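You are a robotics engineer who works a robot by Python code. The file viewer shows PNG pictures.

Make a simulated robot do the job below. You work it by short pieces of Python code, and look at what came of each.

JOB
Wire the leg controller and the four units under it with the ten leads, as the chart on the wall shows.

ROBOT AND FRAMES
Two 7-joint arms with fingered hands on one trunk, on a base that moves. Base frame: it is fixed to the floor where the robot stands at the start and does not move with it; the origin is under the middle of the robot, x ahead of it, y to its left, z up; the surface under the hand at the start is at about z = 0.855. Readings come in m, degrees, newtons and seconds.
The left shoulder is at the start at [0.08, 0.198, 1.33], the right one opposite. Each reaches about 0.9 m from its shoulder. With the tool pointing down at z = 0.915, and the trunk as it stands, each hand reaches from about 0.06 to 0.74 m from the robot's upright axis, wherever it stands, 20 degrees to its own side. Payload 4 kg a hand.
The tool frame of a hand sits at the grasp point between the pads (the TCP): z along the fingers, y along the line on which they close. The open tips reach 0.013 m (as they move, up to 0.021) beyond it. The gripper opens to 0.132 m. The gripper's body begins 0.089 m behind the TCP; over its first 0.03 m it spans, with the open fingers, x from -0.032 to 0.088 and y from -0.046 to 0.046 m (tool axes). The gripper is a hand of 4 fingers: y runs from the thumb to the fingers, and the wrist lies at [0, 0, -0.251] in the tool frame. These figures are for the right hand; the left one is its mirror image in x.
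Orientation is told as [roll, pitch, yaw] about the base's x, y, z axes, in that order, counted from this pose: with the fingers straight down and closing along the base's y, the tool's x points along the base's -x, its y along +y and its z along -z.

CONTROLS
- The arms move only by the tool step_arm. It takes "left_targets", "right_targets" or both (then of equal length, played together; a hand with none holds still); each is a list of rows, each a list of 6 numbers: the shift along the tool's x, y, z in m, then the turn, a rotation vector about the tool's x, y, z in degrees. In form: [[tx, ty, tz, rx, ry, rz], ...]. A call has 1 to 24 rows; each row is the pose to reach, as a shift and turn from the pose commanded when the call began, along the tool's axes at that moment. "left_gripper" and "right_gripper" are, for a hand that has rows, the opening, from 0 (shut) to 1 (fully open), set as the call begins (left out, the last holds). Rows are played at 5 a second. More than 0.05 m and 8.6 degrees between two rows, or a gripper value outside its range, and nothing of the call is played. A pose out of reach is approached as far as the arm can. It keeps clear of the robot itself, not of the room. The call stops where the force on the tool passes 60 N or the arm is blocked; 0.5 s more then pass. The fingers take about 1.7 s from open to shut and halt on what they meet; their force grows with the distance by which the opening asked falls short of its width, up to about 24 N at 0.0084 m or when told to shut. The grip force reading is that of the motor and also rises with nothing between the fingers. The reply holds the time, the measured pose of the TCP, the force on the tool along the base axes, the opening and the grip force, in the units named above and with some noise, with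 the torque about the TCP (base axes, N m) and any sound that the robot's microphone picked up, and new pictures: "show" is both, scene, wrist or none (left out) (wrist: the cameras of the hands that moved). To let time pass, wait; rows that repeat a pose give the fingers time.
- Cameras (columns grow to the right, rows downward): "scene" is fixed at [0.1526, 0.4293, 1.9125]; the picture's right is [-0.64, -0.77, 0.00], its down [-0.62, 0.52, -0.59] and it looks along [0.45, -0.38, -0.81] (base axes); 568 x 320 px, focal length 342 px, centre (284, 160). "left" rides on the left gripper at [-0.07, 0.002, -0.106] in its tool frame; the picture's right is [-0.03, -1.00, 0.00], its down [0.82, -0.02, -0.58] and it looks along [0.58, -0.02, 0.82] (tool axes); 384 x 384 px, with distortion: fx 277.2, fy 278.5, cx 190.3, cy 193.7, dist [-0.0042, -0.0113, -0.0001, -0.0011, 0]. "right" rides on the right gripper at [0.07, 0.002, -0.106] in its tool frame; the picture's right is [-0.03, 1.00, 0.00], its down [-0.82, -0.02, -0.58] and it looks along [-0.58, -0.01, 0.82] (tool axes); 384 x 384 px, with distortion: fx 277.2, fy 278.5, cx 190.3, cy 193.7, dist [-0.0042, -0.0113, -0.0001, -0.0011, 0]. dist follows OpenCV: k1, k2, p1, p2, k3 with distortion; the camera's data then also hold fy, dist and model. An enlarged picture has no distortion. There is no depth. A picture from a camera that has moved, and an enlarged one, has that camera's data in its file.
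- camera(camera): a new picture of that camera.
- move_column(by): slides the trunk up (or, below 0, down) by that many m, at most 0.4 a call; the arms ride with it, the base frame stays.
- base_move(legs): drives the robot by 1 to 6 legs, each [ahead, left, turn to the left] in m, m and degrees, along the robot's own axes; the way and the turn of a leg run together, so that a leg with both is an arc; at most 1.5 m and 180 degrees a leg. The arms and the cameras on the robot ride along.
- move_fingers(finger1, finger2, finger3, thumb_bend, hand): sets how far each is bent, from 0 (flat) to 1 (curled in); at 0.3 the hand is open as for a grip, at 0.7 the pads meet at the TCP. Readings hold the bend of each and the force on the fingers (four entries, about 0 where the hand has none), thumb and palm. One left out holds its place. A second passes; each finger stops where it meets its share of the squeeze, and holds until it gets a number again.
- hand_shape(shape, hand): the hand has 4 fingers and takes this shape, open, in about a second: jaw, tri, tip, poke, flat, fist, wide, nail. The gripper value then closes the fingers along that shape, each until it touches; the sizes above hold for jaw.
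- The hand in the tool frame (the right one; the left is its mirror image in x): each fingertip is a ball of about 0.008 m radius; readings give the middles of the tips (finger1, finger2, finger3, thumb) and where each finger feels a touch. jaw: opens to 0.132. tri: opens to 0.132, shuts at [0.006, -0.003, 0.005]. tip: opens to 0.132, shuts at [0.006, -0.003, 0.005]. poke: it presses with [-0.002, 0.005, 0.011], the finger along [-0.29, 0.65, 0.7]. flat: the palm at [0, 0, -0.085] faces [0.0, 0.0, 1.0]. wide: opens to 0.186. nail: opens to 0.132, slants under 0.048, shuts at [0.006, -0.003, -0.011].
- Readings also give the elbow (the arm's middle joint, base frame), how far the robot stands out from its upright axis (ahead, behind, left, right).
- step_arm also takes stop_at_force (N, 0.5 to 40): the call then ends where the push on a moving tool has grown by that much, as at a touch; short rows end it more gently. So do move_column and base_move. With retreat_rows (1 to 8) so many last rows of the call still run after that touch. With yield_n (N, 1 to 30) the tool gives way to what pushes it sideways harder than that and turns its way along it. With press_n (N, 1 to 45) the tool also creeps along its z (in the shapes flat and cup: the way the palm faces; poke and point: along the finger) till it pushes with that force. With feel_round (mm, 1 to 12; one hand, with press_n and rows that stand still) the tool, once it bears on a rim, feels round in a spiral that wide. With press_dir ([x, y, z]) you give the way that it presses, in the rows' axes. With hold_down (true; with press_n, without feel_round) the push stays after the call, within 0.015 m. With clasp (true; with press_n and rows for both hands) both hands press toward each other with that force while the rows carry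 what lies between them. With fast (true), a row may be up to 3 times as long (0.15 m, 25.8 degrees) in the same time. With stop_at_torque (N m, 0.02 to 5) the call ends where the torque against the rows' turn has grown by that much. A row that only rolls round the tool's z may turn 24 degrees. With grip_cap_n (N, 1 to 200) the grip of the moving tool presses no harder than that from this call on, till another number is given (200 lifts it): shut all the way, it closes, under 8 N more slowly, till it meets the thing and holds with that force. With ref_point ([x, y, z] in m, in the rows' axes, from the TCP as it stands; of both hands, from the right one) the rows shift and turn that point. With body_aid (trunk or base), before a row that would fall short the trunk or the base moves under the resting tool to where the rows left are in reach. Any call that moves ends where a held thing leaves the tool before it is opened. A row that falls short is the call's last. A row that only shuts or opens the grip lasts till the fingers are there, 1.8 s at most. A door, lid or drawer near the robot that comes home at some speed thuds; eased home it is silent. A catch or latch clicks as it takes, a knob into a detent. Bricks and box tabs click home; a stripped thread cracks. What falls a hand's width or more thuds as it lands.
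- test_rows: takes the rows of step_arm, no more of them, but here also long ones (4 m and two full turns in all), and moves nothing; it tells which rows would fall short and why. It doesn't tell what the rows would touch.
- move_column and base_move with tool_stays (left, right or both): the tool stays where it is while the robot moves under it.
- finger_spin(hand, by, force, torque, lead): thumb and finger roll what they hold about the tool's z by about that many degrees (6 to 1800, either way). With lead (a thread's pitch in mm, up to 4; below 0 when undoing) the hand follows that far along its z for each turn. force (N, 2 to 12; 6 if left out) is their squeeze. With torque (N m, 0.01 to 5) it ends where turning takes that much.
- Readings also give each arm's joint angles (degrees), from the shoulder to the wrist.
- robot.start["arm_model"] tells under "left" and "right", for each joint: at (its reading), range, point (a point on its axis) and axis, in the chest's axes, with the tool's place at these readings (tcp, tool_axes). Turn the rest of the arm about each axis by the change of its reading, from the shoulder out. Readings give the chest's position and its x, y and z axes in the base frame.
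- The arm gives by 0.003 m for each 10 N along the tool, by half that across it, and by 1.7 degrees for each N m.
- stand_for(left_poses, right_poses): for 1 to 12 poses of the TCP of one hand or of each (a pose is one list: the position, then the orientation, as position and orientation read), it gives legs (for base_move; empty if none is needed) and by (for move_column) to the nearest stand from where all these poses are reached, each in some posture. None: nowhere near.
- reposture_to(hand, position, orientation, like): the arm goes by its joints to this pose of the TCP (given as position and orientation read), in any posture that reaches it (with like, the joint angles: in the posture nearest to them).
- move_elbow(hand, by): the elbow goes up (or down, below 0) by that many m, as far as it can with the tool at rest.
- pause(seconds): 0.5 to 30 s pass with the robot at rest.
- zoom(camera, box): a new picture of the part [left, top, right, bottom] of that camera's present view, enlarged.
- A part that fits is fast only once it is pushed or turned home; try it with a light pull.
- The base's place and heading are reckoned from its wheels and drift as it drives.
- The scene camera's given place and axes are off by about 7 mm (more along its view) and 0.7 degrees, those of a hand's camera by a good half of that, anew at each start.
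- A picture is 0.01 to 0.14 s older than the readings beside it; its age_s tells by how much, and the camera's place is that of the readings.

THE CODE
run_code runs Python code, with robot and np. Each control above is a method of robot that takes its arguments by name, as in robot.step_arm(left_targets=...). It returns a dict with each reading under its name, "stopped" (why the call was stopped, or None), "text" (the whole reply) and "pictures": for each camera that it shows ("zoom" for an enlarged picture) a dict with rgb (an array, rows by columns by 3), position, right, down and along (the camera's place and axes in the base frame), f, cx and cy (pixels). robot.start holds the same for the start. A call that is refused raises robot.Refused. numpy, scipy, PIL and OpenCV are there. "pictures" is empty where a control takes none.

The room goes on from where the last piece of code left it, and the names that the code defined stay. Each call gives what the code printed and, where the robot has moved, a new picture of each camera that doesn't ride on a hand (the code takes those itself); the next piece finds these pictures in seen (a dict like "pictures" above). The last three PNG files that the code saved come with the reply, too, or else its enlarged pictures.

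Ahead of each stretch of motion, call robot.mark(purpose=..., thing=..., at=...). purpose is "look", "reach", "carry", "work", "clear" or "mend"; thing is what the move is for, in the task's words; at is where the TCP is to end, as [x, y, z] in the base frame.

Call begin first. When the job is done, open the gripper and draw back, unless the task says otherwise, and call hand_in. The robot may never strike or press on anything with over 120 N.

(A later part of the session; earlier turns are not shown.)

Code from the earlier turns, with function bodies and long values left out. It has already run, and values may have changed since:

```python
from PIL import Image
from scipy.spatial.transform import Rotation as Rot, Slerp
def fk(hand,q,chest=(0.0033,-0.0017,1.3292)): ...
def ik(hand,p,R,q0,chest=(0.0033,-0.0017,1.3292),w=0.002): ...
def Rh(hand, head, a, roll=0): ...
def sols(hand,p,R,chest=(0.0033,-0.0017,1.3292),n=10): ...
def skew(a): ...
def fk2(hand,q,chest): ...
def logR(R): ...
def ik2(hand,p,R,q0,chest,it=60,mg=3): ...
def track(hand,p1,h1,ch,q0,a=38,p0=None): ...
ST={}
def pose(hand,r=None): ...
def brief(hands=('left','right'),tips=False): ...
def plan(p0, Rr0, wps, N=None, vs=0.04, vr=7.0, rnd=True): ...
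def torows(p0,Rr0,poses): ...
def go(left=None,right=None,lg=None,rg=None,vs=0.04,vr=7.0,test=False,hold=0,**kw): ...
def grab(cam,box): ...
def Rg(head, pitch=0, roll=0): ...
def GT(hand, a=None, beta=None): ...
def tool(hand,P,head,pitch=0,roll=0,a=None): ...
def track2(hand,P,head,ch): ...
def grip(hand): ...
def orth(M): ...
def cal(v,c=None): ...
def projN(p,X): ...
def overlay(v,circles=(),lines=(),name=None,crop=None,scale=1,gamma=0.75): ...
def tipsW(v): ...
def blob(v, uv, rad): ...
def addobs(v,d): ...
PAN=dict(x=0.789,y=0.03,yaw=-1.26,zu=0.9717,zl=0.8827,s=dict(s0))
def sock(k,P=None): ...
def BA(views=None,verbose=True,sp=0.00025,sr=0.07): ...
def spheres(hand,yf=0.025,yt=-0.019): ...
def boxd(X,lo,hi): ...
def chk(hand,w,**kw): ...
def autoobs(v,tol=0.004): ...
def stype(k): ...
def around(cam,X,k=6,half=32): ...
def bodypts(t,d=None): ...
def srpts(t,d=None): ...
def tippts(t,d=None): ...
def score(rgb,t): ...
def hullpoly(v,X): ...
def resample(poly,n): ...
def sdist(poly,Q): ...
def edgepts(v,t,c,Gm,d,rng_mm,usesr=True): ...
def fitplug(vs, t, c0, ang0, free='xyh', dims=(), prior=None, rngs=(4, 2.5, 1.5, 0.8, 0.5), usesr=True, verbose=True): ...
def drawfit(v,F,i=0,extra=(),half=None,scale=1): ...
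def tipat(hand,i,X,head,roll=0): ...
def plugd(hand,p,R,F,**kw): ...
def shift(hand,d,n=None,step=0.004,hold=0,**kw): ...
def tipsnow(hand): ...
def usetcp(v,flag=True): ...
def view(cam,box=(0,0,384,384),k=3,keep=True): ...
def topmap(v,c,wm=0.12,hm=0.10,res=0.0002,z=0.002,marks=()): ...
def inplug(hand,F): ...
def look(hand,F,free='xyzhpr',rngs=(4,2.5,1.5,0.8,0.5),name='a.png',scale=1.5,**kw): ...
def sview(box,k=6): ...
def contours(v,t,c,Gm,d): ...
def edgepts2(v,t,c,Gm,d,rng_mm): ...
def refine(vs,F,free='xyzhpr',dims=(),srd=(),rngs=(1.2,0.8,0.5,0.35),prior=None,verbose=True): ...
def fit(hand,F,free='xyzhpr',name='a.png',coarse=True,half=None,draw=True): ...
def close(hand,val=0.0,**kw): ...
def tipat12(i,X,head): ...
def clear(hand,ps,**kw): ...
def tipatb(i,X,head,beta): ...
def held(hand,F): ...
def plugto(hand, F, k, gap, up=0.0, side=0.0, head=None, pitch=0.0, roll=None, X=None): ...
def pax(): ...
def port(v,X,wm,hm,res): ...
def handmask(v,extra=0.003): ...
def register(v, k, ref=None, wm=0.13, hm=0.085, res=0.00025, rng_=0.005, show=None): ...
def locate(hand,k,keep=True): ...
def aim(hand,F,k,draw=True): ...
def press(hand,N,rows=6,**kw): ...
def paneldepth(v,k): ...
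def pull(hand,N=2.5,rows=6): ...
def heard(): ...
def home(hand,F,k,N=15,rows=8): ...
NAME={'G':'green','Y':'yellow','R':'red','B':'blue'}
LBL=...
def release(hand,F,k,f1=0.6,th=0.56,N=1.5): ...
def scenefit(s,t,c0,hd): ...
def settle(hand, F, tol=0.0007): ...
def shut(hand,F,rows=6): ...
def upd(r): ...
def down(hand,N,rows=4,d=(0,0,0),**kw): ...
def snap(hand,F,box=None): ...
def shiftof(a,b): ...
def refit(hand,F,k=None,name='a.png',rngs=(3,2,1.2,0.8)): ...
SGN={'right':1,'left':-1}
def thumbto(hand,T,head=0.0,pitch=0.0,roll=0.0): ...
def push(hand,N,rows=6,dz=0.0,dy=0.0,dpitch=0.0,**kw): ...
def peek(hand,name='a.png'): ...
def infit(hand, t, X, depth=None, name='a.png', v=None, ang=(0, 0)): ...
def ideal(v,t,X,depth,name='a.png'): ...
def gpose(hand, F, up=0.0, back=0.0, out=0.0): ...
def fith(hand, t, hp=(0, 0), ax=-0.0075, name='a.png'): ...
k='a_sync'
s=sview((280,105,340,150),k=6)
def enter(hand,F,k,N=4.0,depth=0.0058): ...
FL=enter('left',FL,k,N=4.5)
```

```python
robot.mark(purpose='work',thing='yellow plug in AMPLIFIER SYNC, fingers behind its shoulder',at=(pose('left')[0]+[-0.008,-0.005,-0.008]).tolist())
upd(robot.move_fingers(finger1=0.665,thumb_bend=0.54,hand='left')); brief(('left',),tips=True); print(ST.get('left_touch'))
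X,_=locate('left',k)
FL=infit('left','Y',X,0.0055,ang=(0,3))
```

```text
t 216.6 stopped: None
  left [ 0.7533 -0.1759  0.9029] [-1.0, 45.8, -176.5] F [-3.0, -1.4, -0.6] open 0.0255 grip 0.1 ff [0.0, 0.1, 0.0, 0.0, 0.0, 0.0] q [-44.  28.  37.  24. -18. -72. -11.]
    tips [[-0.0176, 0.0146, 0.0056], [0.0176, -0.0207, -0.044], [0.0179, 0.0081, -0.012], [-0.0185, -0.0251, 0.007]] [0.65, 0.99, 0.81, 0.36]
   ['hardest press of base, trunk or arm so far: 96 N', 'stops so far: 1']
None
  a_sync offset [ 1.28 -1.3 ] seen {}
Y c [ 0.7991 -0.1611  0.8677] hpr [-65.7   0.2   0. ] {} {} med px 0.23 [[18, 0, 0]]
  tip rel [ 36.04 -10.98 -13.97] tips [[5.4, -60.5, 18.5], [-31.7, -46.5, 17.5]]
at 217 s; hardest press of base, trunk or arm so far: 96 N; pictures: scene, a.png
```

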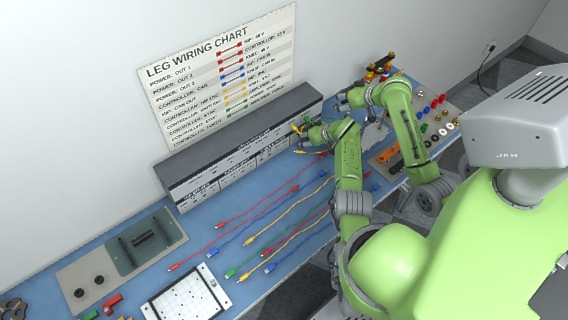

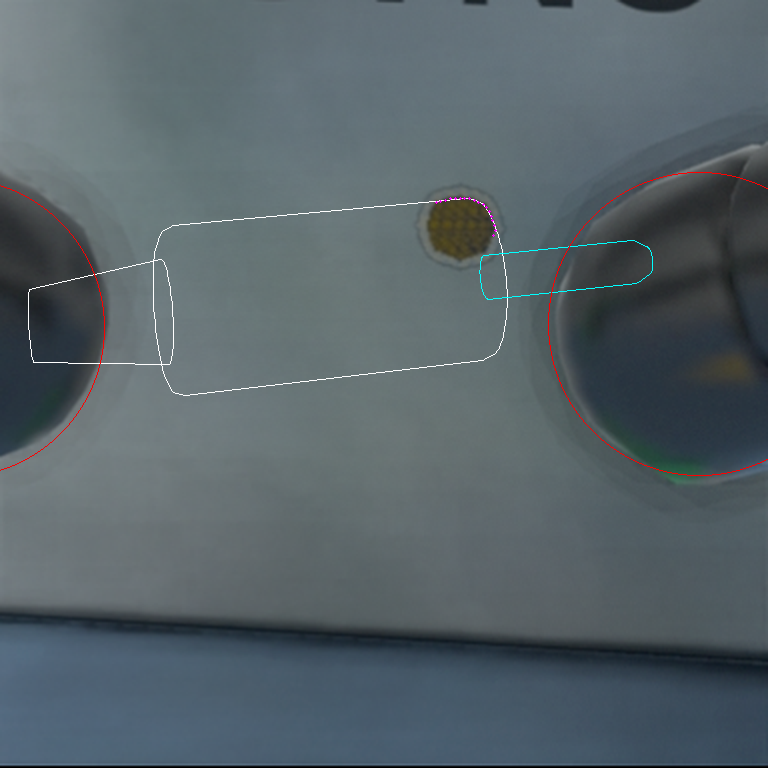

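```python
print(heard())
s=sview((270,115,345,180),k=6); overlay(s,name='b.png',scale=1.5)
Image.fromarray(topmap(s,(0.68,-0.16),wm=0.25,hm=0.20,res=0.00025,z=0.0065)).save('a.png')
overlay(view('left',k=2,keep=False),name='c.png')
```

```text
[]
at 217 s; hardest press of base, trunk or arm so far: 96 N; pictures: b.png, a.png, c.png
```

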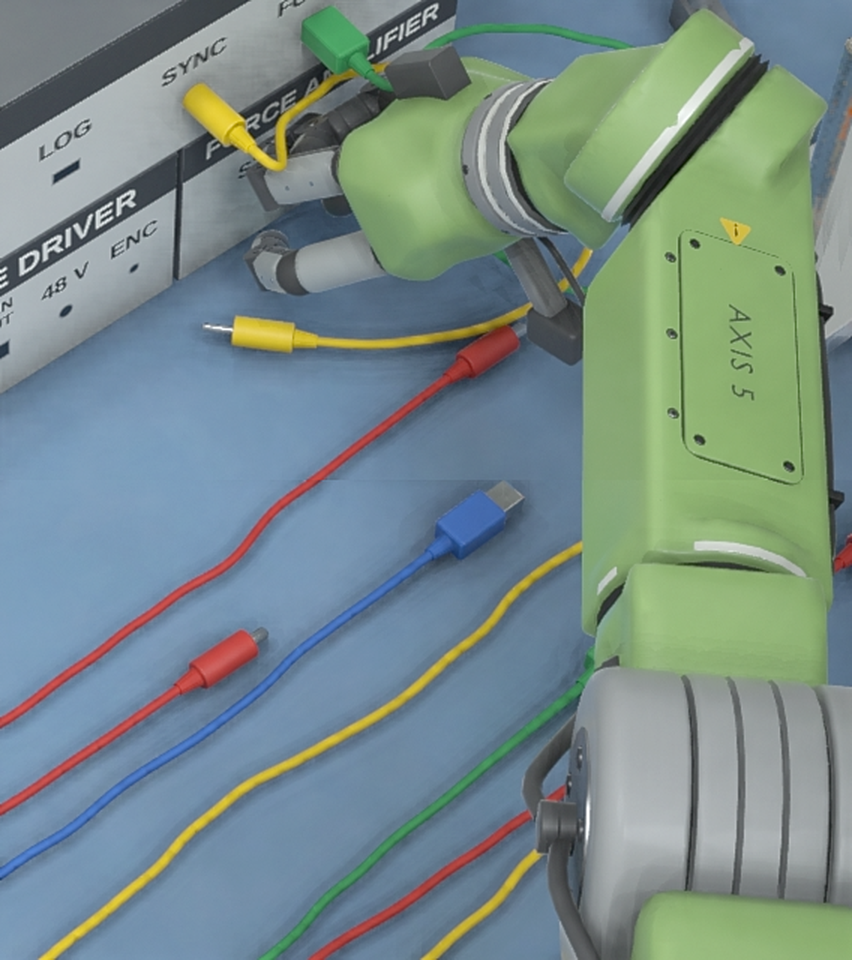

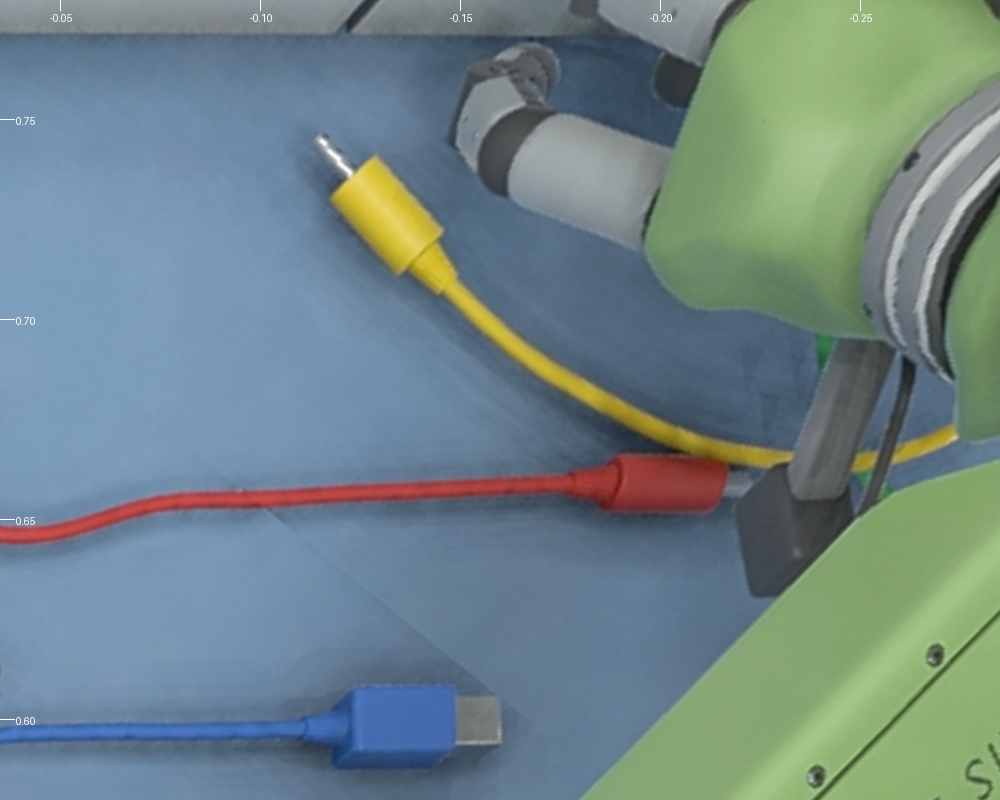

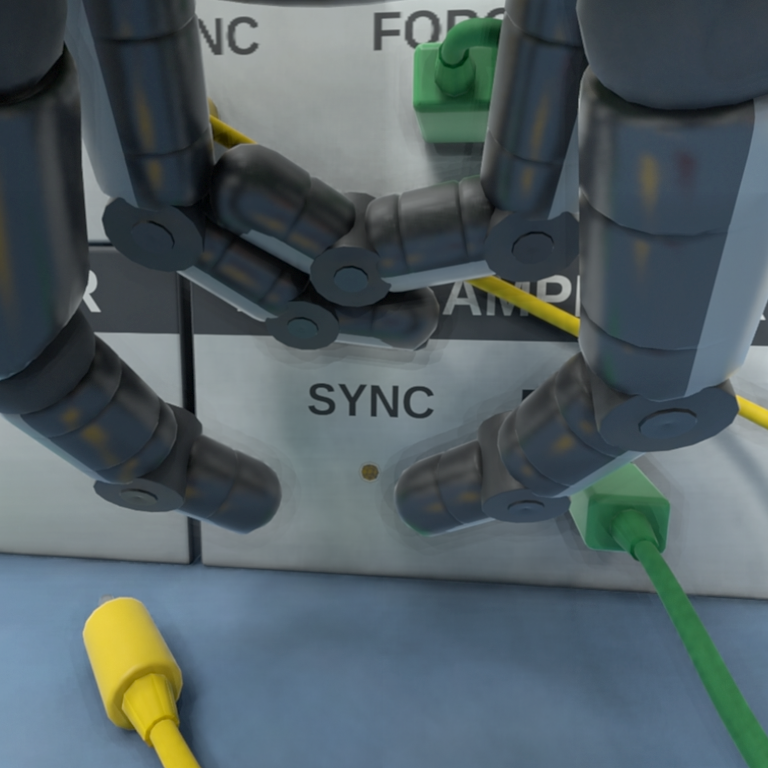

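```python
FL=scenefit(s,'Y',(0.726,-0.131),38)
def pinchto(hand,T,head,pitch=0.0,roll=0.0,off=None):
    R=Rg(head,pitch,roll)@GT(hand); off=np.array(ST[hand+'_fingertips'])[[0,3]].mean(0) if off is None else np.array(off)
    return np.array(T)-R@off,R
hd=FL['ang'][0]; T=FL['c']+Rg(hd)@[-0.0185,0,0.0037]
off=[-0.018,-0.009,0.0]
wl=[pinchto('left',T+[-0.002,-0.008,0.025],hd-15,off=off),pinchto('left',T+[0,0,0.015],hd,off=off),pinchto('left',T,hd,off=off)]
wr=[tool('right',(0.68,-0.37,1.16),0)]
chk('left',wl); go(left=wl,test=True); go(left=wl,right=wr,test=True)
p,R=wl[-1]; print('wrist',p+R@[0,0,-0.251],ST['left_elbow'],ST['right_elbow'])
```

```text
Y c [ 0.7262 -0.1314  0.8565] head/pitch/roll [41.6  0.   0. ] {} med px 0.16 [168]
left clearance mm {'panel': (13.0, 'f3_0'), 'table': (-1.0, 'f1_0'), 'post': (9.2, 'wrist')}
6 rows: left hand would fall short: row 4, 5, 6 (row 4: the arm would meet the other arm; short by 0.01 m and 8.0 degrees; the last pose is in reach with the trunk moved by -0.3 m; with body_aid the robot looks for a place from which the rows are in reach)
left fingertips at the last pose, as now bent (base frame): [[0.732, -0.16, 0.857], [0.698, -0.143, 0.916], [0.735, -0.148, 0.896], [0.706, -0.129, 0.855]]
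6 rows: left hand would fall short: row 6 (row 6: the arm is stretched; short by 0.019 m and 6.0 degrees; the last pose is in reach with the trunk moved by -0.3 m; with body_aid the robot looks for a place from which the rows are in reach)
left fingertips at the last pose, as now bent (base frame): [[0.732, -0.16, 0.857], [0.698, -0.143, 0.916], [0.735, -0.148, 0.896], [0.706, -0.129, 0.855]]
right fingertips at the last pose, as now bent (base frame): [[0.68, -0.35, 1.159], [0.664, -0.39, 1.218], [0.686, -0.359, 1.2], [0.674, -0.376, 1.162]]
wrist [ 0.5833 -0.2704  1.0353] [0.3541, 0.0229, 1.1196] [0.2443, -0.2119, 1.0769]
at 217 s; hardest press of base, trunk or arm so far: 96 N; pictures: scene
```

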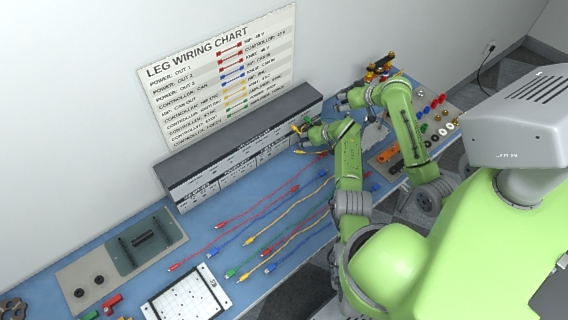

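```python
for hd in(28,32,35):
  for rp in((0.68,-0.33,1.12),(0.68,-0.36,1.16)):
    wl=[pinchto('left',T+[-0.002,-0.008,0.025],hd-10,off=off),pinchto('left',T+[0,0,0.015],hd,off=off),pinchto('left',T,hd,off=off)]
    wr=[tool('right',rp,0)]*3
    print(hd,rp,clear('left',wl[-1:])); r=robot.test_rows(left_targets=torows(*pose('left'),wl),right_targets=torows(*pose('right'),wr)); print('  ',r['text'].split('\n')[0][:200])
```

```text
28 (0.68, -0.33, 1.12) {'table': (-1.0, 'f1_0')}
   every row is in reach
28 (0.68, -0.36, 1.16) {'table': (-1.0, 'f1_0')}
   every row is in reach
32 (0.68, -0.33, 1.12) {'panel': (27.9, 'f2_1'), 'table': (-1.0, 'f1_0')}
   every row is in reach
32 (0.68, -0.36, 1.16) {'panel': (27.9, 'f2_1'), 'table': (-1.0, 'f1_0')}
   every row is in reach
35 (0.68, -0.33, 1.12) {'panel': (25.8, 'f2_1'), 'table': (-1.0, 'f1_0'), 'post': (28.2, 'wrist')}
   left hand would fall short: row 3 (row 3: the arm is stretched; short by 0.015 m and 0.0 degrees; the last pose is in reach with the trunk moved by -0.3 m; with body_aid the robot looks for a place fr
35 (0.68, -0.36, 1.16) {'panel': (25.8, 'f2_1'), 'table': (-1.0, 'f1_0'), 'post': (28.2, 'wrist')}
   left hand would fall short: row 3 (row 3: the arm is stretched; short by 0.015 m and 0.0 degrees; the last pose is in reach with the trunk moved by -0.3 m; with body_aid the robot looks for a place fr
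at 217 s; hardest press of base, trunk or arm so far: 96 N; pictures: scene
```

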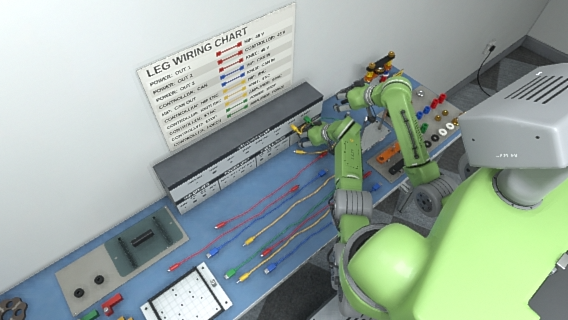

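```python
def pinchpose(hand,T,head,t1=None,t4=None,pitch=0.0,a=None):
    # tool pose whose fingertip line is level and square to 'head', its middle at T
    tp=np.array(ST[hand+'_fingertips']); t1=tp[0] if t1 is None else np.array(t1,float); t4=tp[3] if t4 is None else np.array(t4,float)
    R0=GT(hand,a); u=R0@(t1-t4); u/=np.linalg.norm(u); want=np.array([0,SGN[hand],0.])
    ax=np.cross(u,want); Rc=Rot.from_rotvec(ax/max(np.linalg.norm(ax),1e-9)*np.arccos(np.clip(u@want,-1,1))).as_matrix()
    R=Rg(head,pitch)@Rc@R0; return np.array(T)-R@(t1+t4)/2,R
t1=[-0.018,0.0110,0.0055]; t4=[-0.019,-0.0105,-0.0008]
T=FL['c']+Rg(FL['ang'][0])@[-0.019,0,0.0037]
hov=pinchpose('left',T+[-0.002,-0.002,0.018],FL['ang'][0],t1,t4); fin=pinchpose('left',T,FL['ang'][0],t1,t4)
print(Rot.from_matrix(fin[1]@GT('left').T).as_euler('ZYX',degrees=True),fin[0]+fin[1]@[0,0,-0.251])
P,hd,pt,rl=grip('left')
wl=[tool('left',P+[-0.02,0.004,0.002],hd+4,pt),hov]; wr=[tool('right',(0.68,-0.32,1.11),0)]
chk('left',wl+[fin]); r=robot.test_rows(left_targets=torows(*pose('left'),wl+[fin]),right_targets=torows(*pose('right'),wr*3)); print(r['text'].split('\n')[0][:200])
robot.mark(purpose='mend',thing='yellow plug that fell from AMPLIFIER SYNC',at=fin[0].tolist())
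go(left=wl,right=wr,vs=0.015,vr=5); brief(tips=True)
upd(robot.move_fingers(finger1=0.66,thumb_bend=0.63,hand='left')); brief(('left',),tips=True)
s=sview((270,115,345,180),k=6)
Image.fromarray(topmap(s,(0.68,-0.16),wm=0.25,hm=0.20,res=0.00025,z=0.0065)).save('a.png')
overlay(view('left',k=2,keep=False),name='c.png')
```

```text
[27.4872 -1.0445 -8.4206] [ 0.5355 -0.2064  1.0319]
left clearance mm {'panel': (15.0, 'f3_0'), 'table': (1.8, 'th_0')}
every row is in reach
t 218.5 stopped: None
  left [ 0.7174 -0.1411  0.8948] [13.4, 50.0, -142.6] F [0.9, -0.2, -0.5] open 0.025 grip 0.1 ff [0.0, 0.0, 0.1, 0.0, 0.1, 0.0] q [-49.  24.  37.  26. -26. -85.  24.]
    tips [[-0.0185, 0.0154, 0.0051], [0.0176, -0.0207, -0.044], [0.0179, 0.0081, -0.012], [-0.0185, -0.0251, 0.007]] [0.66, 0.99, 0.81, 0.36]
  right [ 0.6875 -0.3205  1.125 ] [0.1, -50.1, 0.4] F [0.5, 1.1, -0.4] open 0.0113 grip 0.0 ff [0.0, 0.0, 0.0, 0.0, 0.0, 0.0] q [  21.  -25.   84.   74.   49. -104.  -73.]
    tips [[0.018, 0.0203, 0.0044], [-0.0184, -0.019, -0.0457], [-0.0173, 0.0104, -0.0165], [0.0196, -0.0047, -0.0027]] [0.63, 1.0, 0.84, 0.68]
   ["left joints allow a turn about the tool's z of: [200.0, -150.0]", "right joints allow a turn about the tool's z of: [250.0, -110.0]", 'hardest press of base, trunk or arm so far: 96 N', 'stops so far: 1']
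t 219.5 stopped: None
  left [ 0.7175 -0.1409  0.8949] [13.3, 50.0, -142.7] F [0.4, 0.3, 0.3] open 0.0129 grip 0.0 ff [0.0, 0.0, 0.0, 0.1, 0.0, 0.0] q [-49.  24.  37.  26. -26. -85.  24.]
    tips [[-0.0185, 0.0154, 0.0051], [0.0176, -0.0207, -0.044], [0.0179, 0.0081, -0.012], [-0.0187, -0.0111, -0.0008]] [0.66, 0.99, 0.81, 0.64]
   ['hardest press of base, trunk or arm so far: 96 N', 'stops so far: 1']
at 220 s; hardest press of base, trunk or arm so far: 96 N; pictures: scene, a.png, c.png
```

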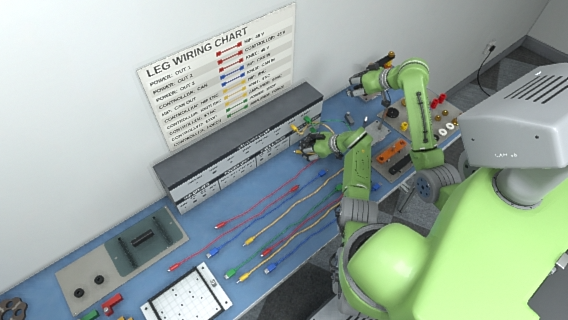

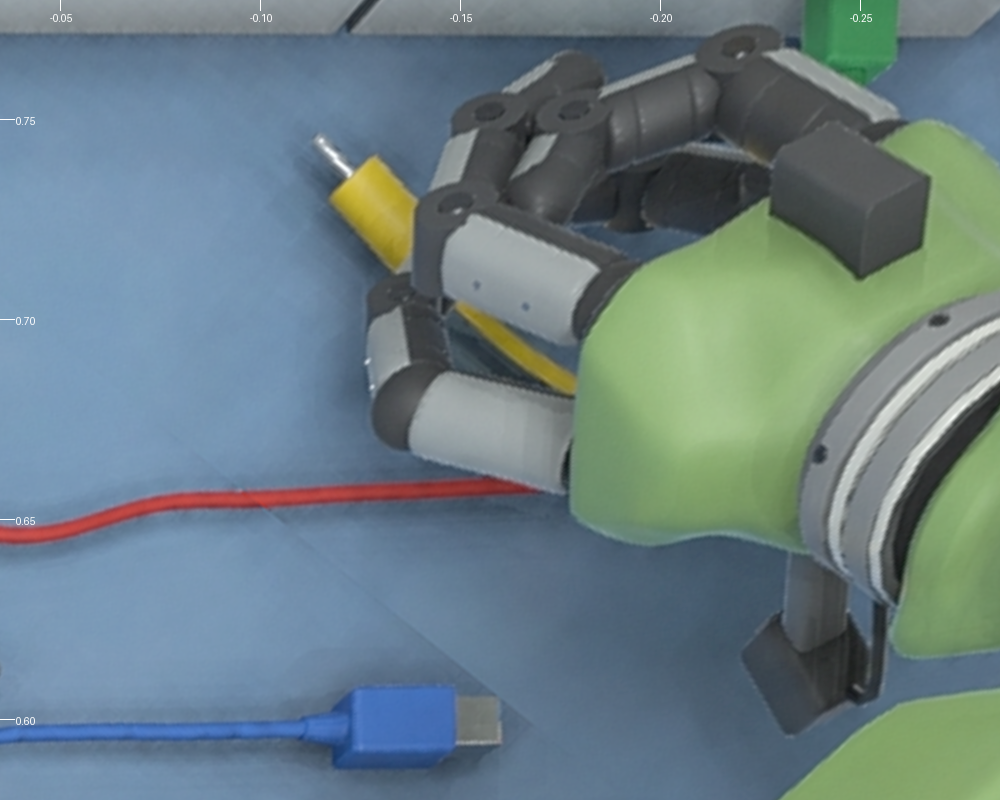

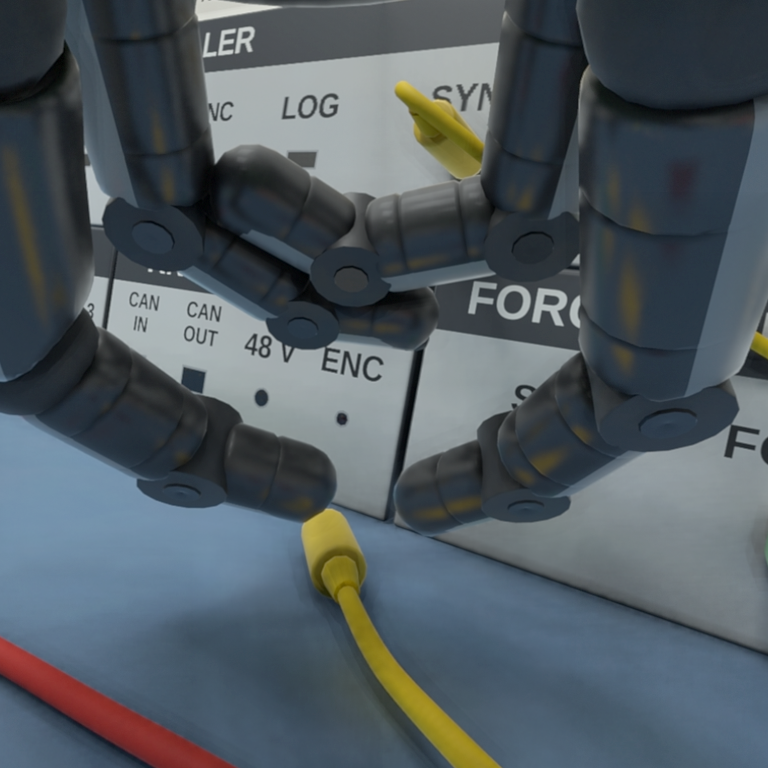

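```python
upd(robot.move_fingers(finger1=0.68,hand='left')); brief(('left',),tips=True)
FL=fit('left',FL,free='xyzh',draw=False)
def neckpose(hand,F,up=0.0,ax=-0.0192,h=0.0036):
    return pinchpose(hand,F['c']+Rg(F['ang'][0])@[ax,0,h+up],F['ang'][0])
FL['c'][2]=0.5*(FL['c'][2]+0.8565)
w=[neckpose('left',FL,0.008,ax=-0.0205),neckpose('left',FL,0.0003)]; go(left=w,test=True)
go(left=w,vs=0.008,vr=4,hold=1); brief(('left',),tips=True); print(ST.get('left_touch'))
FL=fit('left',FL,free='xyzh',coarse=False)
```

```text
t 220.4 stopped: None
  left [ 0.7176 -0.1409  0.8949] [13.3, 50.0, -142.7] F [0.8, -0.3, 0.3] open 0.0089 grip 0.1 ff [0.1, 0.0, 0.0, 0.0, 0.0, 0.0] q [-49.  24.  37.  26. -26. -85.  24.]
    tips [[-0.0183, 0.0117, 0.0046], [0.0176, -0.0207, -0.044], [0.0179, 0.0081, -0.012], [-0.0186, -0.0123, -0.0026]] [0.68, 0.99, 0.81, 0.64]
   ['hardest press of base, trunk or arm so far: 96 N', 'stops so far: 1']
Y c [ 0.7274 -0.1329  0.8574] hpr [42.  0.  0.] {} {} med px 0.29 [[163, 61, 18]]
  pinch in plug mm [-20.5   0.1  20.6] plug-in-hand hpr [14.8  1.4  8.4] tips [[-24.0, -10.9, 22.3], [-23.3, 14.1, 23.0]]
1 rows: every row is in reach
left fingertips at the last pose, as now bent (base frame): [[0.723, -0.153, 0.86], [0.689, -0.125, 0.912], [0.726, -0.14, 0.898], [0.706, -0.135, 0.859]]
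t 221.3 stopped: None
  left [ 0.7223 -0.1367  0.8748] [15.8, 50.4, -139.0] F [0.0, -0.6, 0.7] open 0.009 grip 0.0 ff [0.1, 0.0, 0.1, 0.0, 0.0, 0.1] q [-49.  27.  32.  24. -29. -82.  29.]
    tips [[-0.0183, 0.0117, 0.0046], [0.0176, -0.0207, -0.044], [0.0179, 0.0081, -0.012], [-0.0186, -0.0123, -0.0026]] [0.68, 0.99, 0.81, 0.64]
   ["left joints allow a turn about the tool's z of: [200.0, -140.0]", 'hardest press of base, trunk or arm so far: 96 N', 'stops so far: 1']
None
Y c [ 0.7291 -0.1311  0.8565] hpr [44.4  0.   0. ] {} {} med px 0.44 [[100, 57, 17]]
  pinch in plug mm [-16.6  -0.1   1.4] plug-in-hand hpr [15.5  1.3 10. ] tips [[-20.2, -11.1, 3.4], [-19.2, 14.0, 3.4]]
at 222 s; hardest press of base, trunk or arm so far: 96 N; pictures: scene, a.png
```

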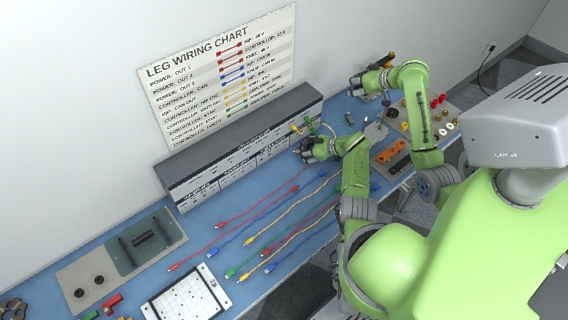

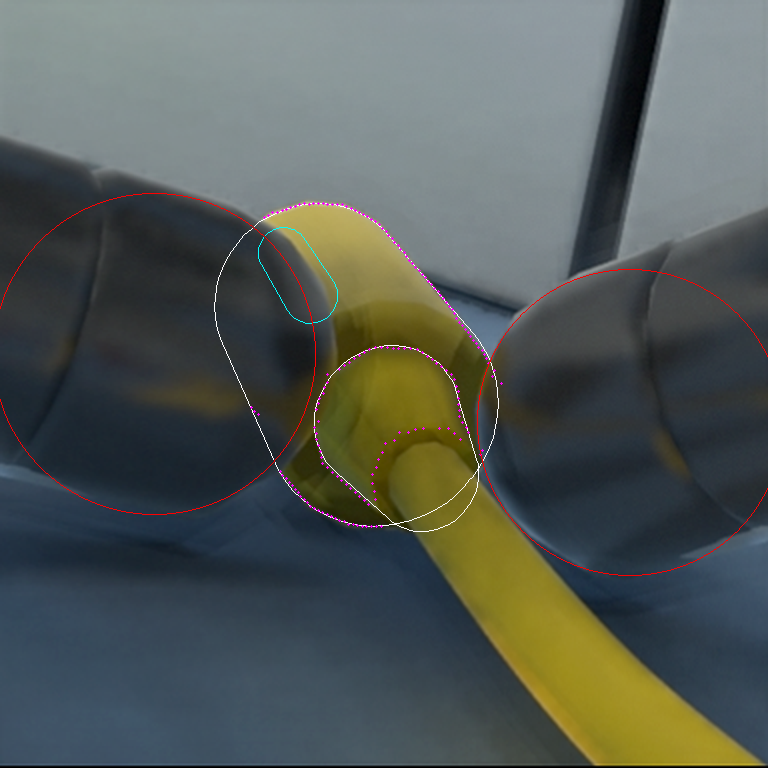

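```python
upd(robot.move_fingers(finger1=0.76,thumb_bend=0.74,hand='left')); brief(('left',),tips=True); print(ST.get('left_touch'))
v=peek('left','b.png')
FL=fit('left',FL,free='xyzhp',coarse=False)
```

```text
t 222.7 stopped: None
  left [ 0.7221 -0.1367  0.8748] [15.7, 50.4, -139.0] F [0.3, 0.4, 0.1] open 0.0001 grip 0.0 ff [0.0, 0.0, 0.1, 0.1, 0.0, 0.0] q [-49.  27.  32.  24. -28. -82.  29.]
    tips [[-0.0182, 0.0144, 0.0052], [0.0176, -0.0207, -0.044], [0.0179, 0.0081, -0.012], [-0.0191, 0.0062, -0.0044]] [0.66, 0.99, 0.81, 0.8]
   ['hardest press of base, trunk or arm so far: 96 N', 'stops so far: 1']
None
Y c [ 0.7181 -0.1393  0.8552] hpr [ 36.1 -16.6   0. ] {} {} med px 0.53 [[15, 15, 5]]
  pinch in plug mm [-3.5 -2.2  1.7] plug-in-hand hpr [ 10.2 -16.6  10.5] tips [[-5.8, -16.4, 3.3], [-13.5, -6.4, 5.0]]
at 223 s; hardest press of base, trunk or arm so far: 96 N; pictures: scene, b.png, a.png
```

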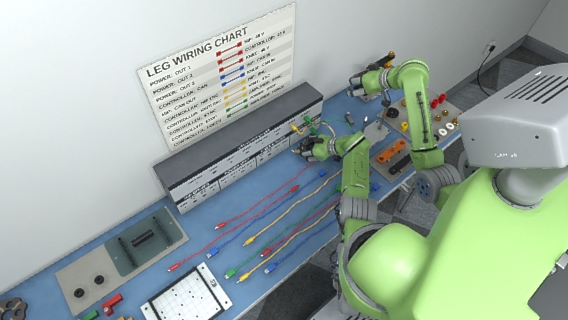

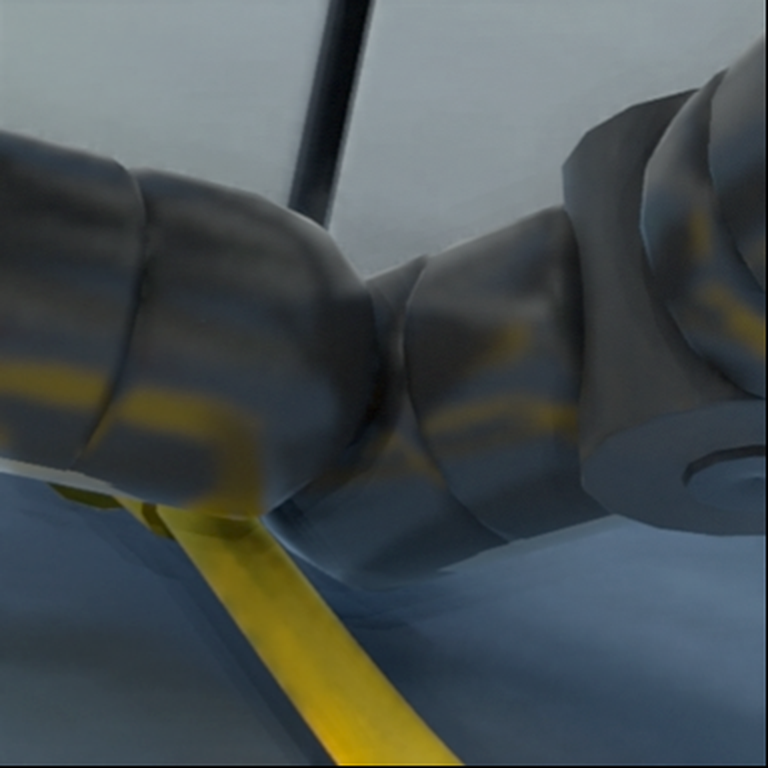

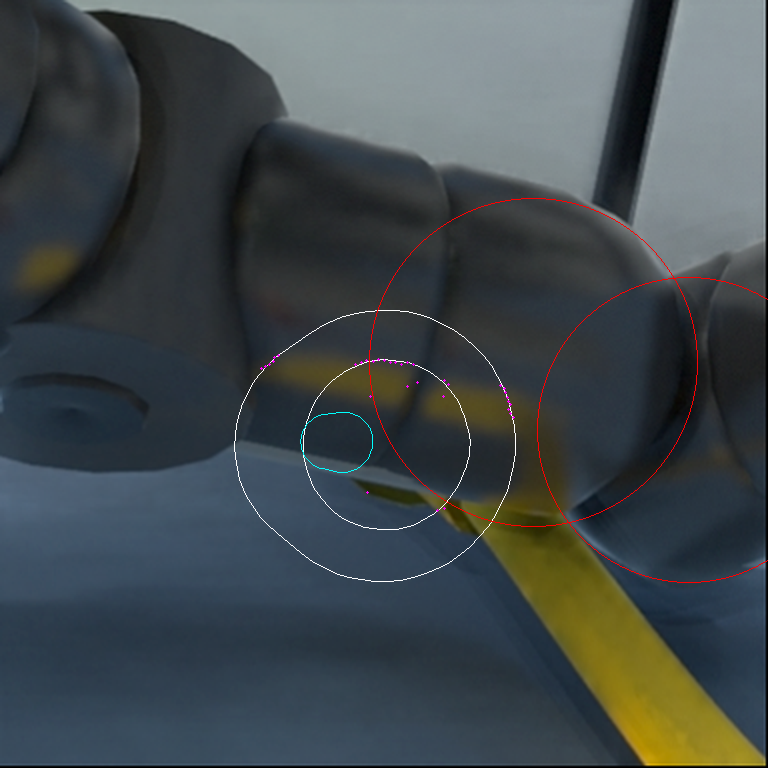

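```python
robot.mark(purpose='mend',thing='yellow plug that fell from AMPLIFIER SYNC, pinch on its body',at=(pose('left')[0]+[0.008,0.008,0]).tolist())
shift('left',[-0.002,-0.002,0.016],n=2)
upd(robot.move_fingers(finger1=0.655,thumb_bend=0.60,hand='left')); brief(('left',),tips=True)
s=sview((270,115,345,180),k=6)
Image.fromarray(topmap(s,(0.68,-0.16),wm=0.25,hm=0.20,res=0.00025,z=0.0065)).save('b.png')
overlay(view('left',k=2,keep=False),name='c.png')
```

```text
t 224.7 stopped: None
  left [ 0.7188 -0.1393  0.8922] [15.7, 50.4, -139.0] F [0.0, -0.8, 0.0] open 0.0173 grip 0.2 ff [0.0, 0.0, 0.1, 0.0, 0.0, 0.0] q [-49.  26.  35.  26. -27. -85.  28.]
    tips [[-0.018, 0.0159, 0.0058], [0.0176, -0.0207, -0.044], [0.0179, 0.0081, -0.012], [-0.0189, -0.0163, -0.0004]] [0.65, 0.99, 0.81, 0.62]
   ['hardest press of base, trunk or arm so far: 96 N', 'stops so far: 1']
at 225 s; hardest press of base, trunk or arm so far: 96 N; pictures: scene, b.png, c.png
```

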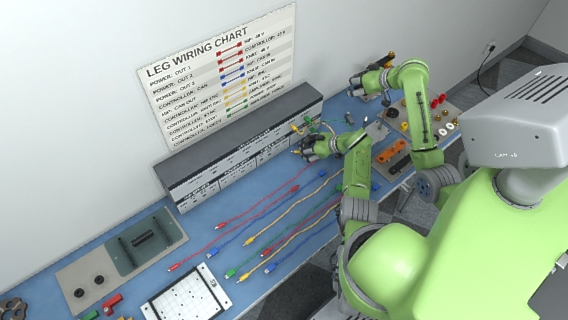

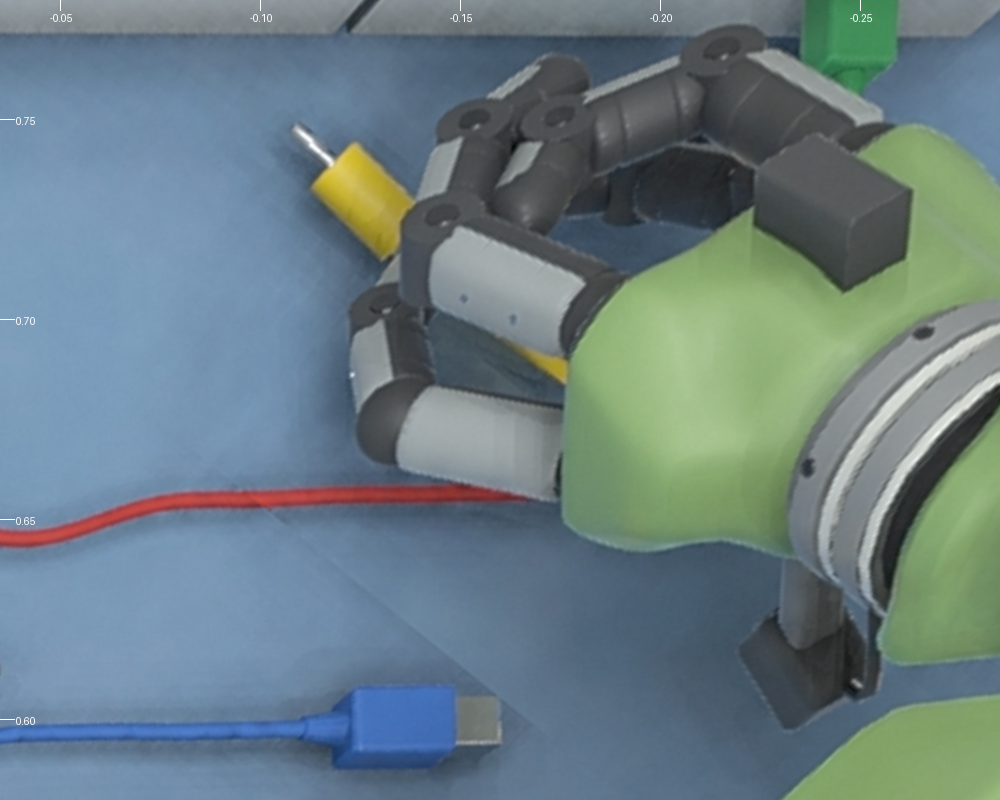

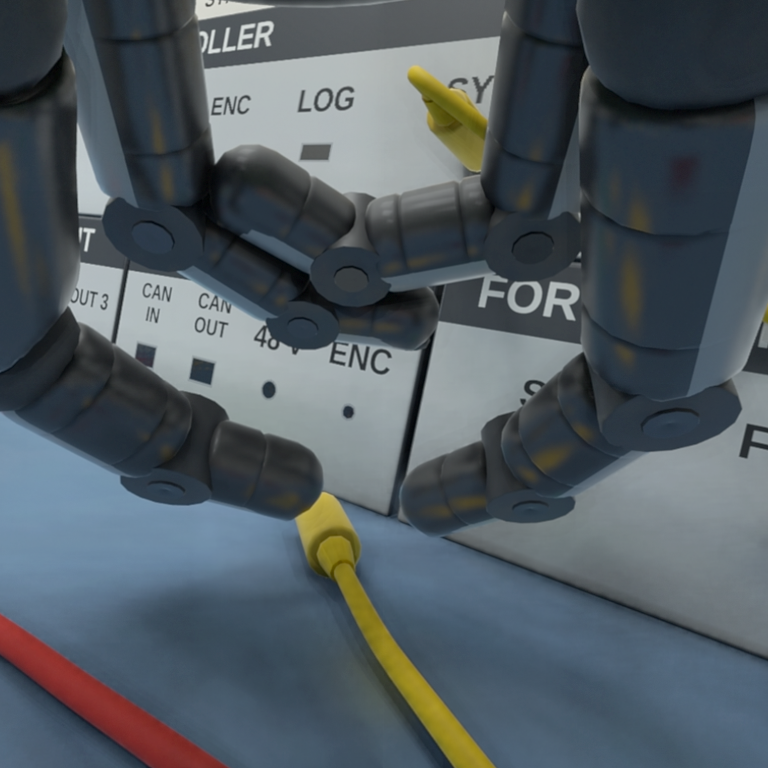

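```python
F0=dict(t='Y',c=np.array([0.7295,-0.127,0.8565]),ang=np.array([45.,0,0]))
FL=fit('left',F0,free='xyzh')
def bodypose(hand,F,up=0.0,ax=-0.0085,h=0.0042,dh=0.0,side=0.0):
    return pinchpose(hand,F['c']+Rg(F['ang'][0])@[ax,side,h+up],F['ang'][0]+dh)
for dh in(0,-4,-7):
    w=[bodypose('left',FL,0.012,dh=dh),bodypose('left',FL,dh=dh)]; print(dh,clear('left',w)); go(left=w,test=True,vs=0.005)
```

```text
Y c [ 0.7302 -0.1284  0.8581] hpr [45.3  0.   0. ] {} {} med px 0.36 [[139, 60, 21]]
  pinch in plug mm [-23.6  -0.3  17.1] plug-in-hand hpr [16.3  1.4  9.9] tips [[-27.5, -15.6, 19.4], [-23.5, 16.8, 17.0]]
0 {'panel': (23.5, 'f2_1'), 'table': (5.1, 'th_0')}
6 rows: every row is in reach
left fingertips at the last pose, as now bent (base frame): [[0.738, -0.146, 0.861], [0.7, -0.121, 0.916], [0.738, -0.131, 0.899], [0.714, -0.123, 0.861]]
-4 {'panel': (25.5, 'f2_1'), 'table': (5.1, 'th_0')}
6 rows: every row is in reach
left fingertips at the last pose, as now bent (base frame): [[0.737, -0.147, 0.861], [0.701, -0.119, 0.916], [0.738, -0.132, 0.899], [0.715, -0.123, 0.861]]
-7 {'panel': (27.0, 'f2_1'), 'table': (5.1, 'th_0')}
6 rows: every row is in reach
left fingertips at the last pose, as now bent (base frame): [[0.736, -0.147, 0.861], [0.702, -0.118, 0.916], [0.738, -0.132, 0.899], [0.715, -0.122, 0.861]]
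at 225 s; hardest press of base, trunk or arm so far: 96 N; pictures: scene, a.png
```

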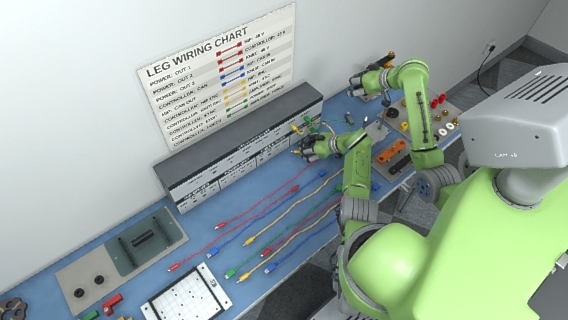

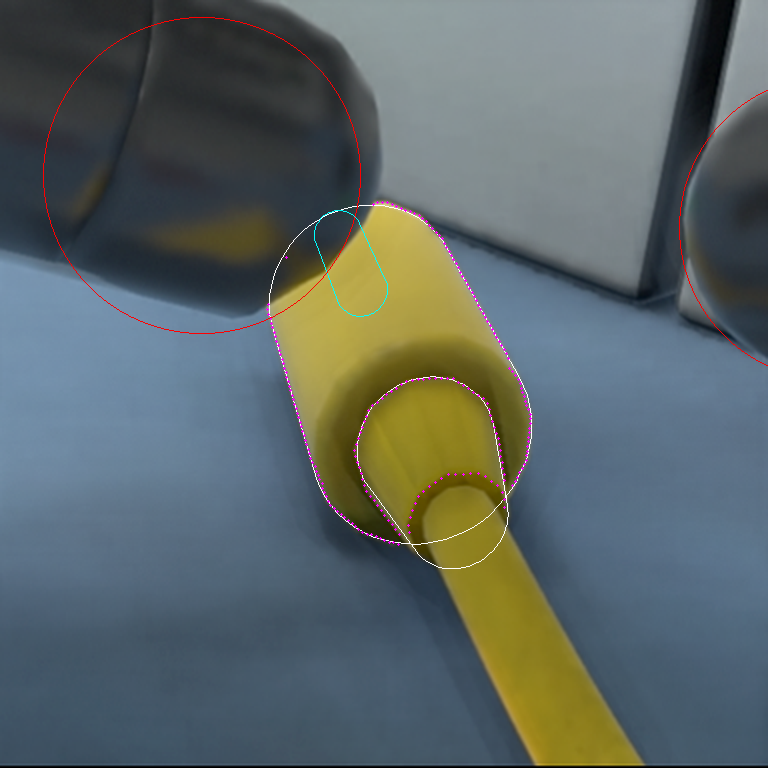

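```python
FL['c']=FL['c']+FL['v']['along']*0  # keep
d_=(FL['c']-FL['v']['position']); FL['c']=FL['v']['position']+d_*((0.8569-FL['v']['position'][2])/d_[2])*0.5+d_*0.5; FL['c'][2]=0.857
w=[bodypose('left',FL,0.012,dh=-2,side=0.0005),bodypose('left',FL,dh=-2,side=0.0005)]
go(left=w,vs=0.008,vr=4,hold=1); brief(('left',),tips=True); print(ST.get('left_touch'))
FL=fit('left',FL,free='xyzh')
```

```text
t 225.8 stopped: None
  left [ 0.7326 -0.1263  0.8745] [9.6, 50.1, -138.5] F [0.2, -0.5, 0.5] open 0.018 grip 0.0 ff [0.0, 0.1, 0.0, 0.0, 0.1, 0.1] q [-47.  40.  22.  17. -27. -86.  33.]
    tips [[-0.018, 0.0159, 0.0058], [0.0176, -0.0207, -0.044], [0.0179, 0.0081, -0.012], [-0.0189, -0.0163, -0.0004]] [0.65, 0.99, 0.81, 0.61]
   ["left joints allow a turn about the tool's z of: [210.0, -140.0]", 'hardest press of base, trunk or arm so far: 96 N', 'stops so far: 1']
None
Y c [ 0.7295 -0.1278  0.8555] hpr [45.5  0.   0. ] {} {} med px 0.48 [[158, 60, 20]]
  pinch in plug mm [-4.6 -1.4  2. ] plug-in-hand hpr [11.3  0.7  6.1] tips [[-7.1, -17.1, 3.2], [-6.0, 15.7, 3.0]]
at 226 s; hardest press of base, trunk or arm so far: 96 N; pictures: scene, a.png
```

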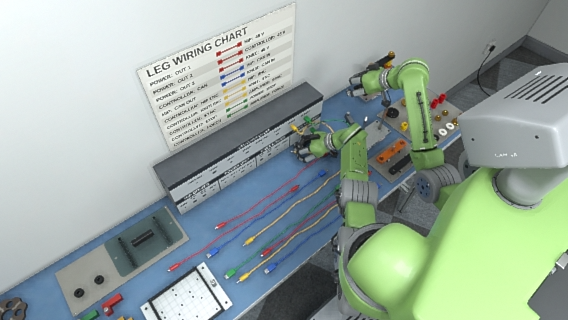

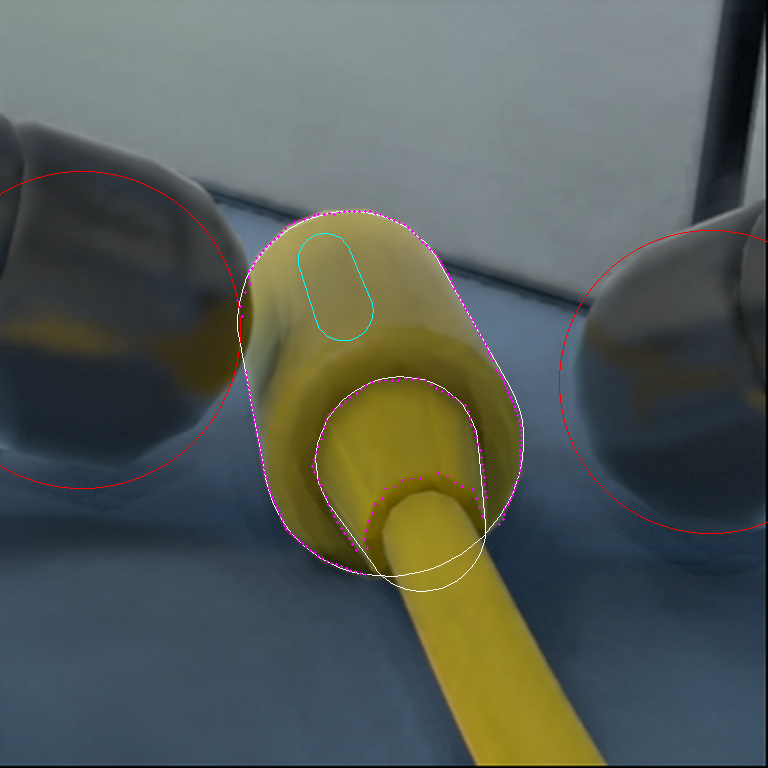

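```python
shift('left',FL['G']@[-0.0018,0.0012,0.0002],n=1)
upd(robot.move_fingers(finger1=0.71,thumb_bend=0.66,hand='left')); brief(('left',),tips=True); print(ST.get('left_touch'))
FL=fith('left','Y',hp=(11,0))
```

```text
t 227.3 stopped: None
  left [ 0.7308 -0.1283  0.8761] [9.8, 50.0, -138.3] F [0.3, -0.2, 2.9] open 0.0078 grip 7.6 ff [8.8, 0.0, 0.1, 0.0, 6.0, 0.0] q [-48.  39.  22.  17. -27. -86.  33.]
    tips [[-0.0178, 0.0126, 0.007], [0.0176, -0.0207, -0.044], [0.0179, 0.0081, -0.012], [-0.0191, -0.0092, -0.001]] [0.67, 0.99, 0.81, 0.66]
   ['hardest press of base, trunk or arm so far: 96 N', 'stops so far: 1']
[[-0.0209, 0.0082, 0.0089], None, None, [-0.0187, -0.0051, 0.0054]]
Y [ 0.732  -0.1292  0.856 ] n [[132, 59, 19]] px 0.37 plug-in-hand hpr [13.5  1.7 -0.1] tips [[-9.3, -11.5, 2.3], [-10.9, 11.3, 6.5]]
at 227 s; hardest press of base, trunk or arm so far: 96 N; pictures: scene, a.png
```

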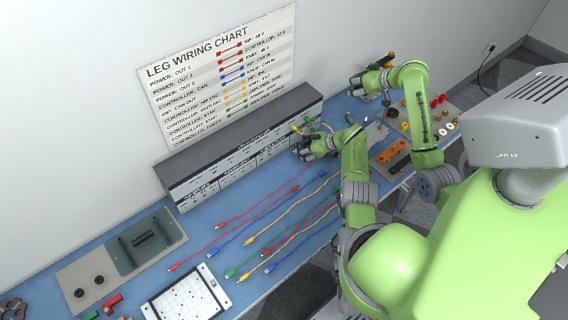

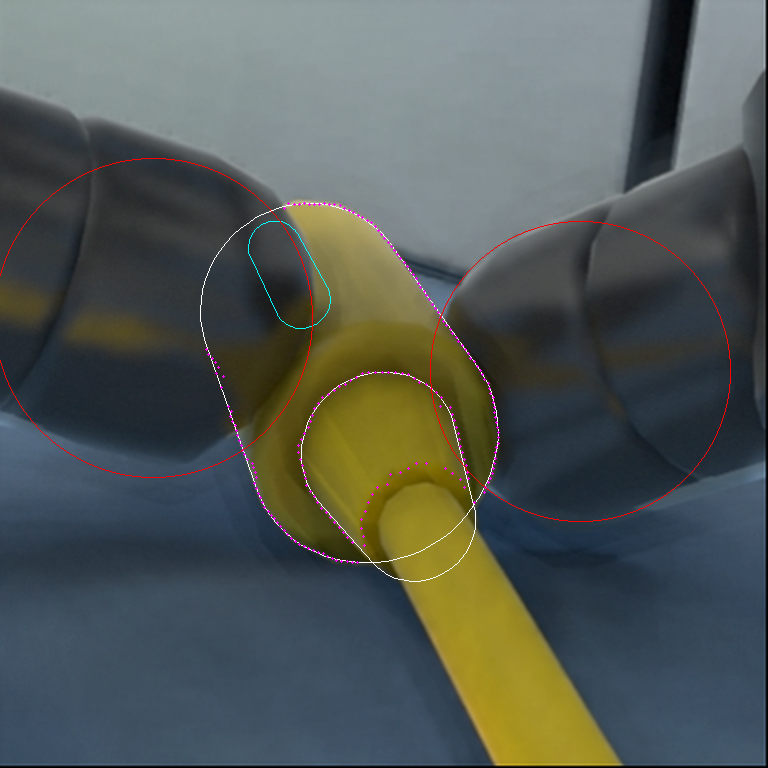

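```python
robot.mark(purpose='carry',thing='yellow plug to AMPLIFIER SYNC',at=plugto('left',FL,'a_sync',0.045)[0].tolist())
shift('left',[-0.003,-0.004,0.011],n=2,hold=1); brief(('left',),tips=True); print(ST.get('left_touch'))
FL=fith('left','Y',hp=(13,2),ax=-0.01)
```

```text
t 228.2 stopped: None
  left [ 0.7284 -0.1299  0.8865] [9.7, 50.0, -138.4] F [-0.6, -0.1, 0.7] open 0.0077 grip 5.9 ff [6.4, 0.1, 0.0, 0.0, 6.2, 0.1] q [-48.  38.  25.  18. -26. -88.  33.]
    tips [[-0.0178, 0.0126, 0.007], [0.0176, -0.0207, -0.044], [0.0179, 0.0081, -0.012], [-0.0191, -0.0092, -0.001]] [0.67, 0.99, 0.81, 0.66]
   ["left joints allow a turn about the tool's z of: [200.0, -140.0]", 'hardest press of base, trunk or arm so far: 96 N', 'stops so far: 1']
[[-0.02, 0.0064, 0.0059], None, None, [-0.0191, -0.0046, 0.0052]]
Y [ 0.7305 -0.1304  0.8658] n [[127, 57, 19]] px 0.53 plug-in-hand hpr [13.   1.7 -0.1] tips [[-10.0, -11.3, 2.9], [-11.8, 11.5, 7.1]]
at 228 s; hardest press of base, trunk or arm so far: 96 N; pictures: scene, a.png
```

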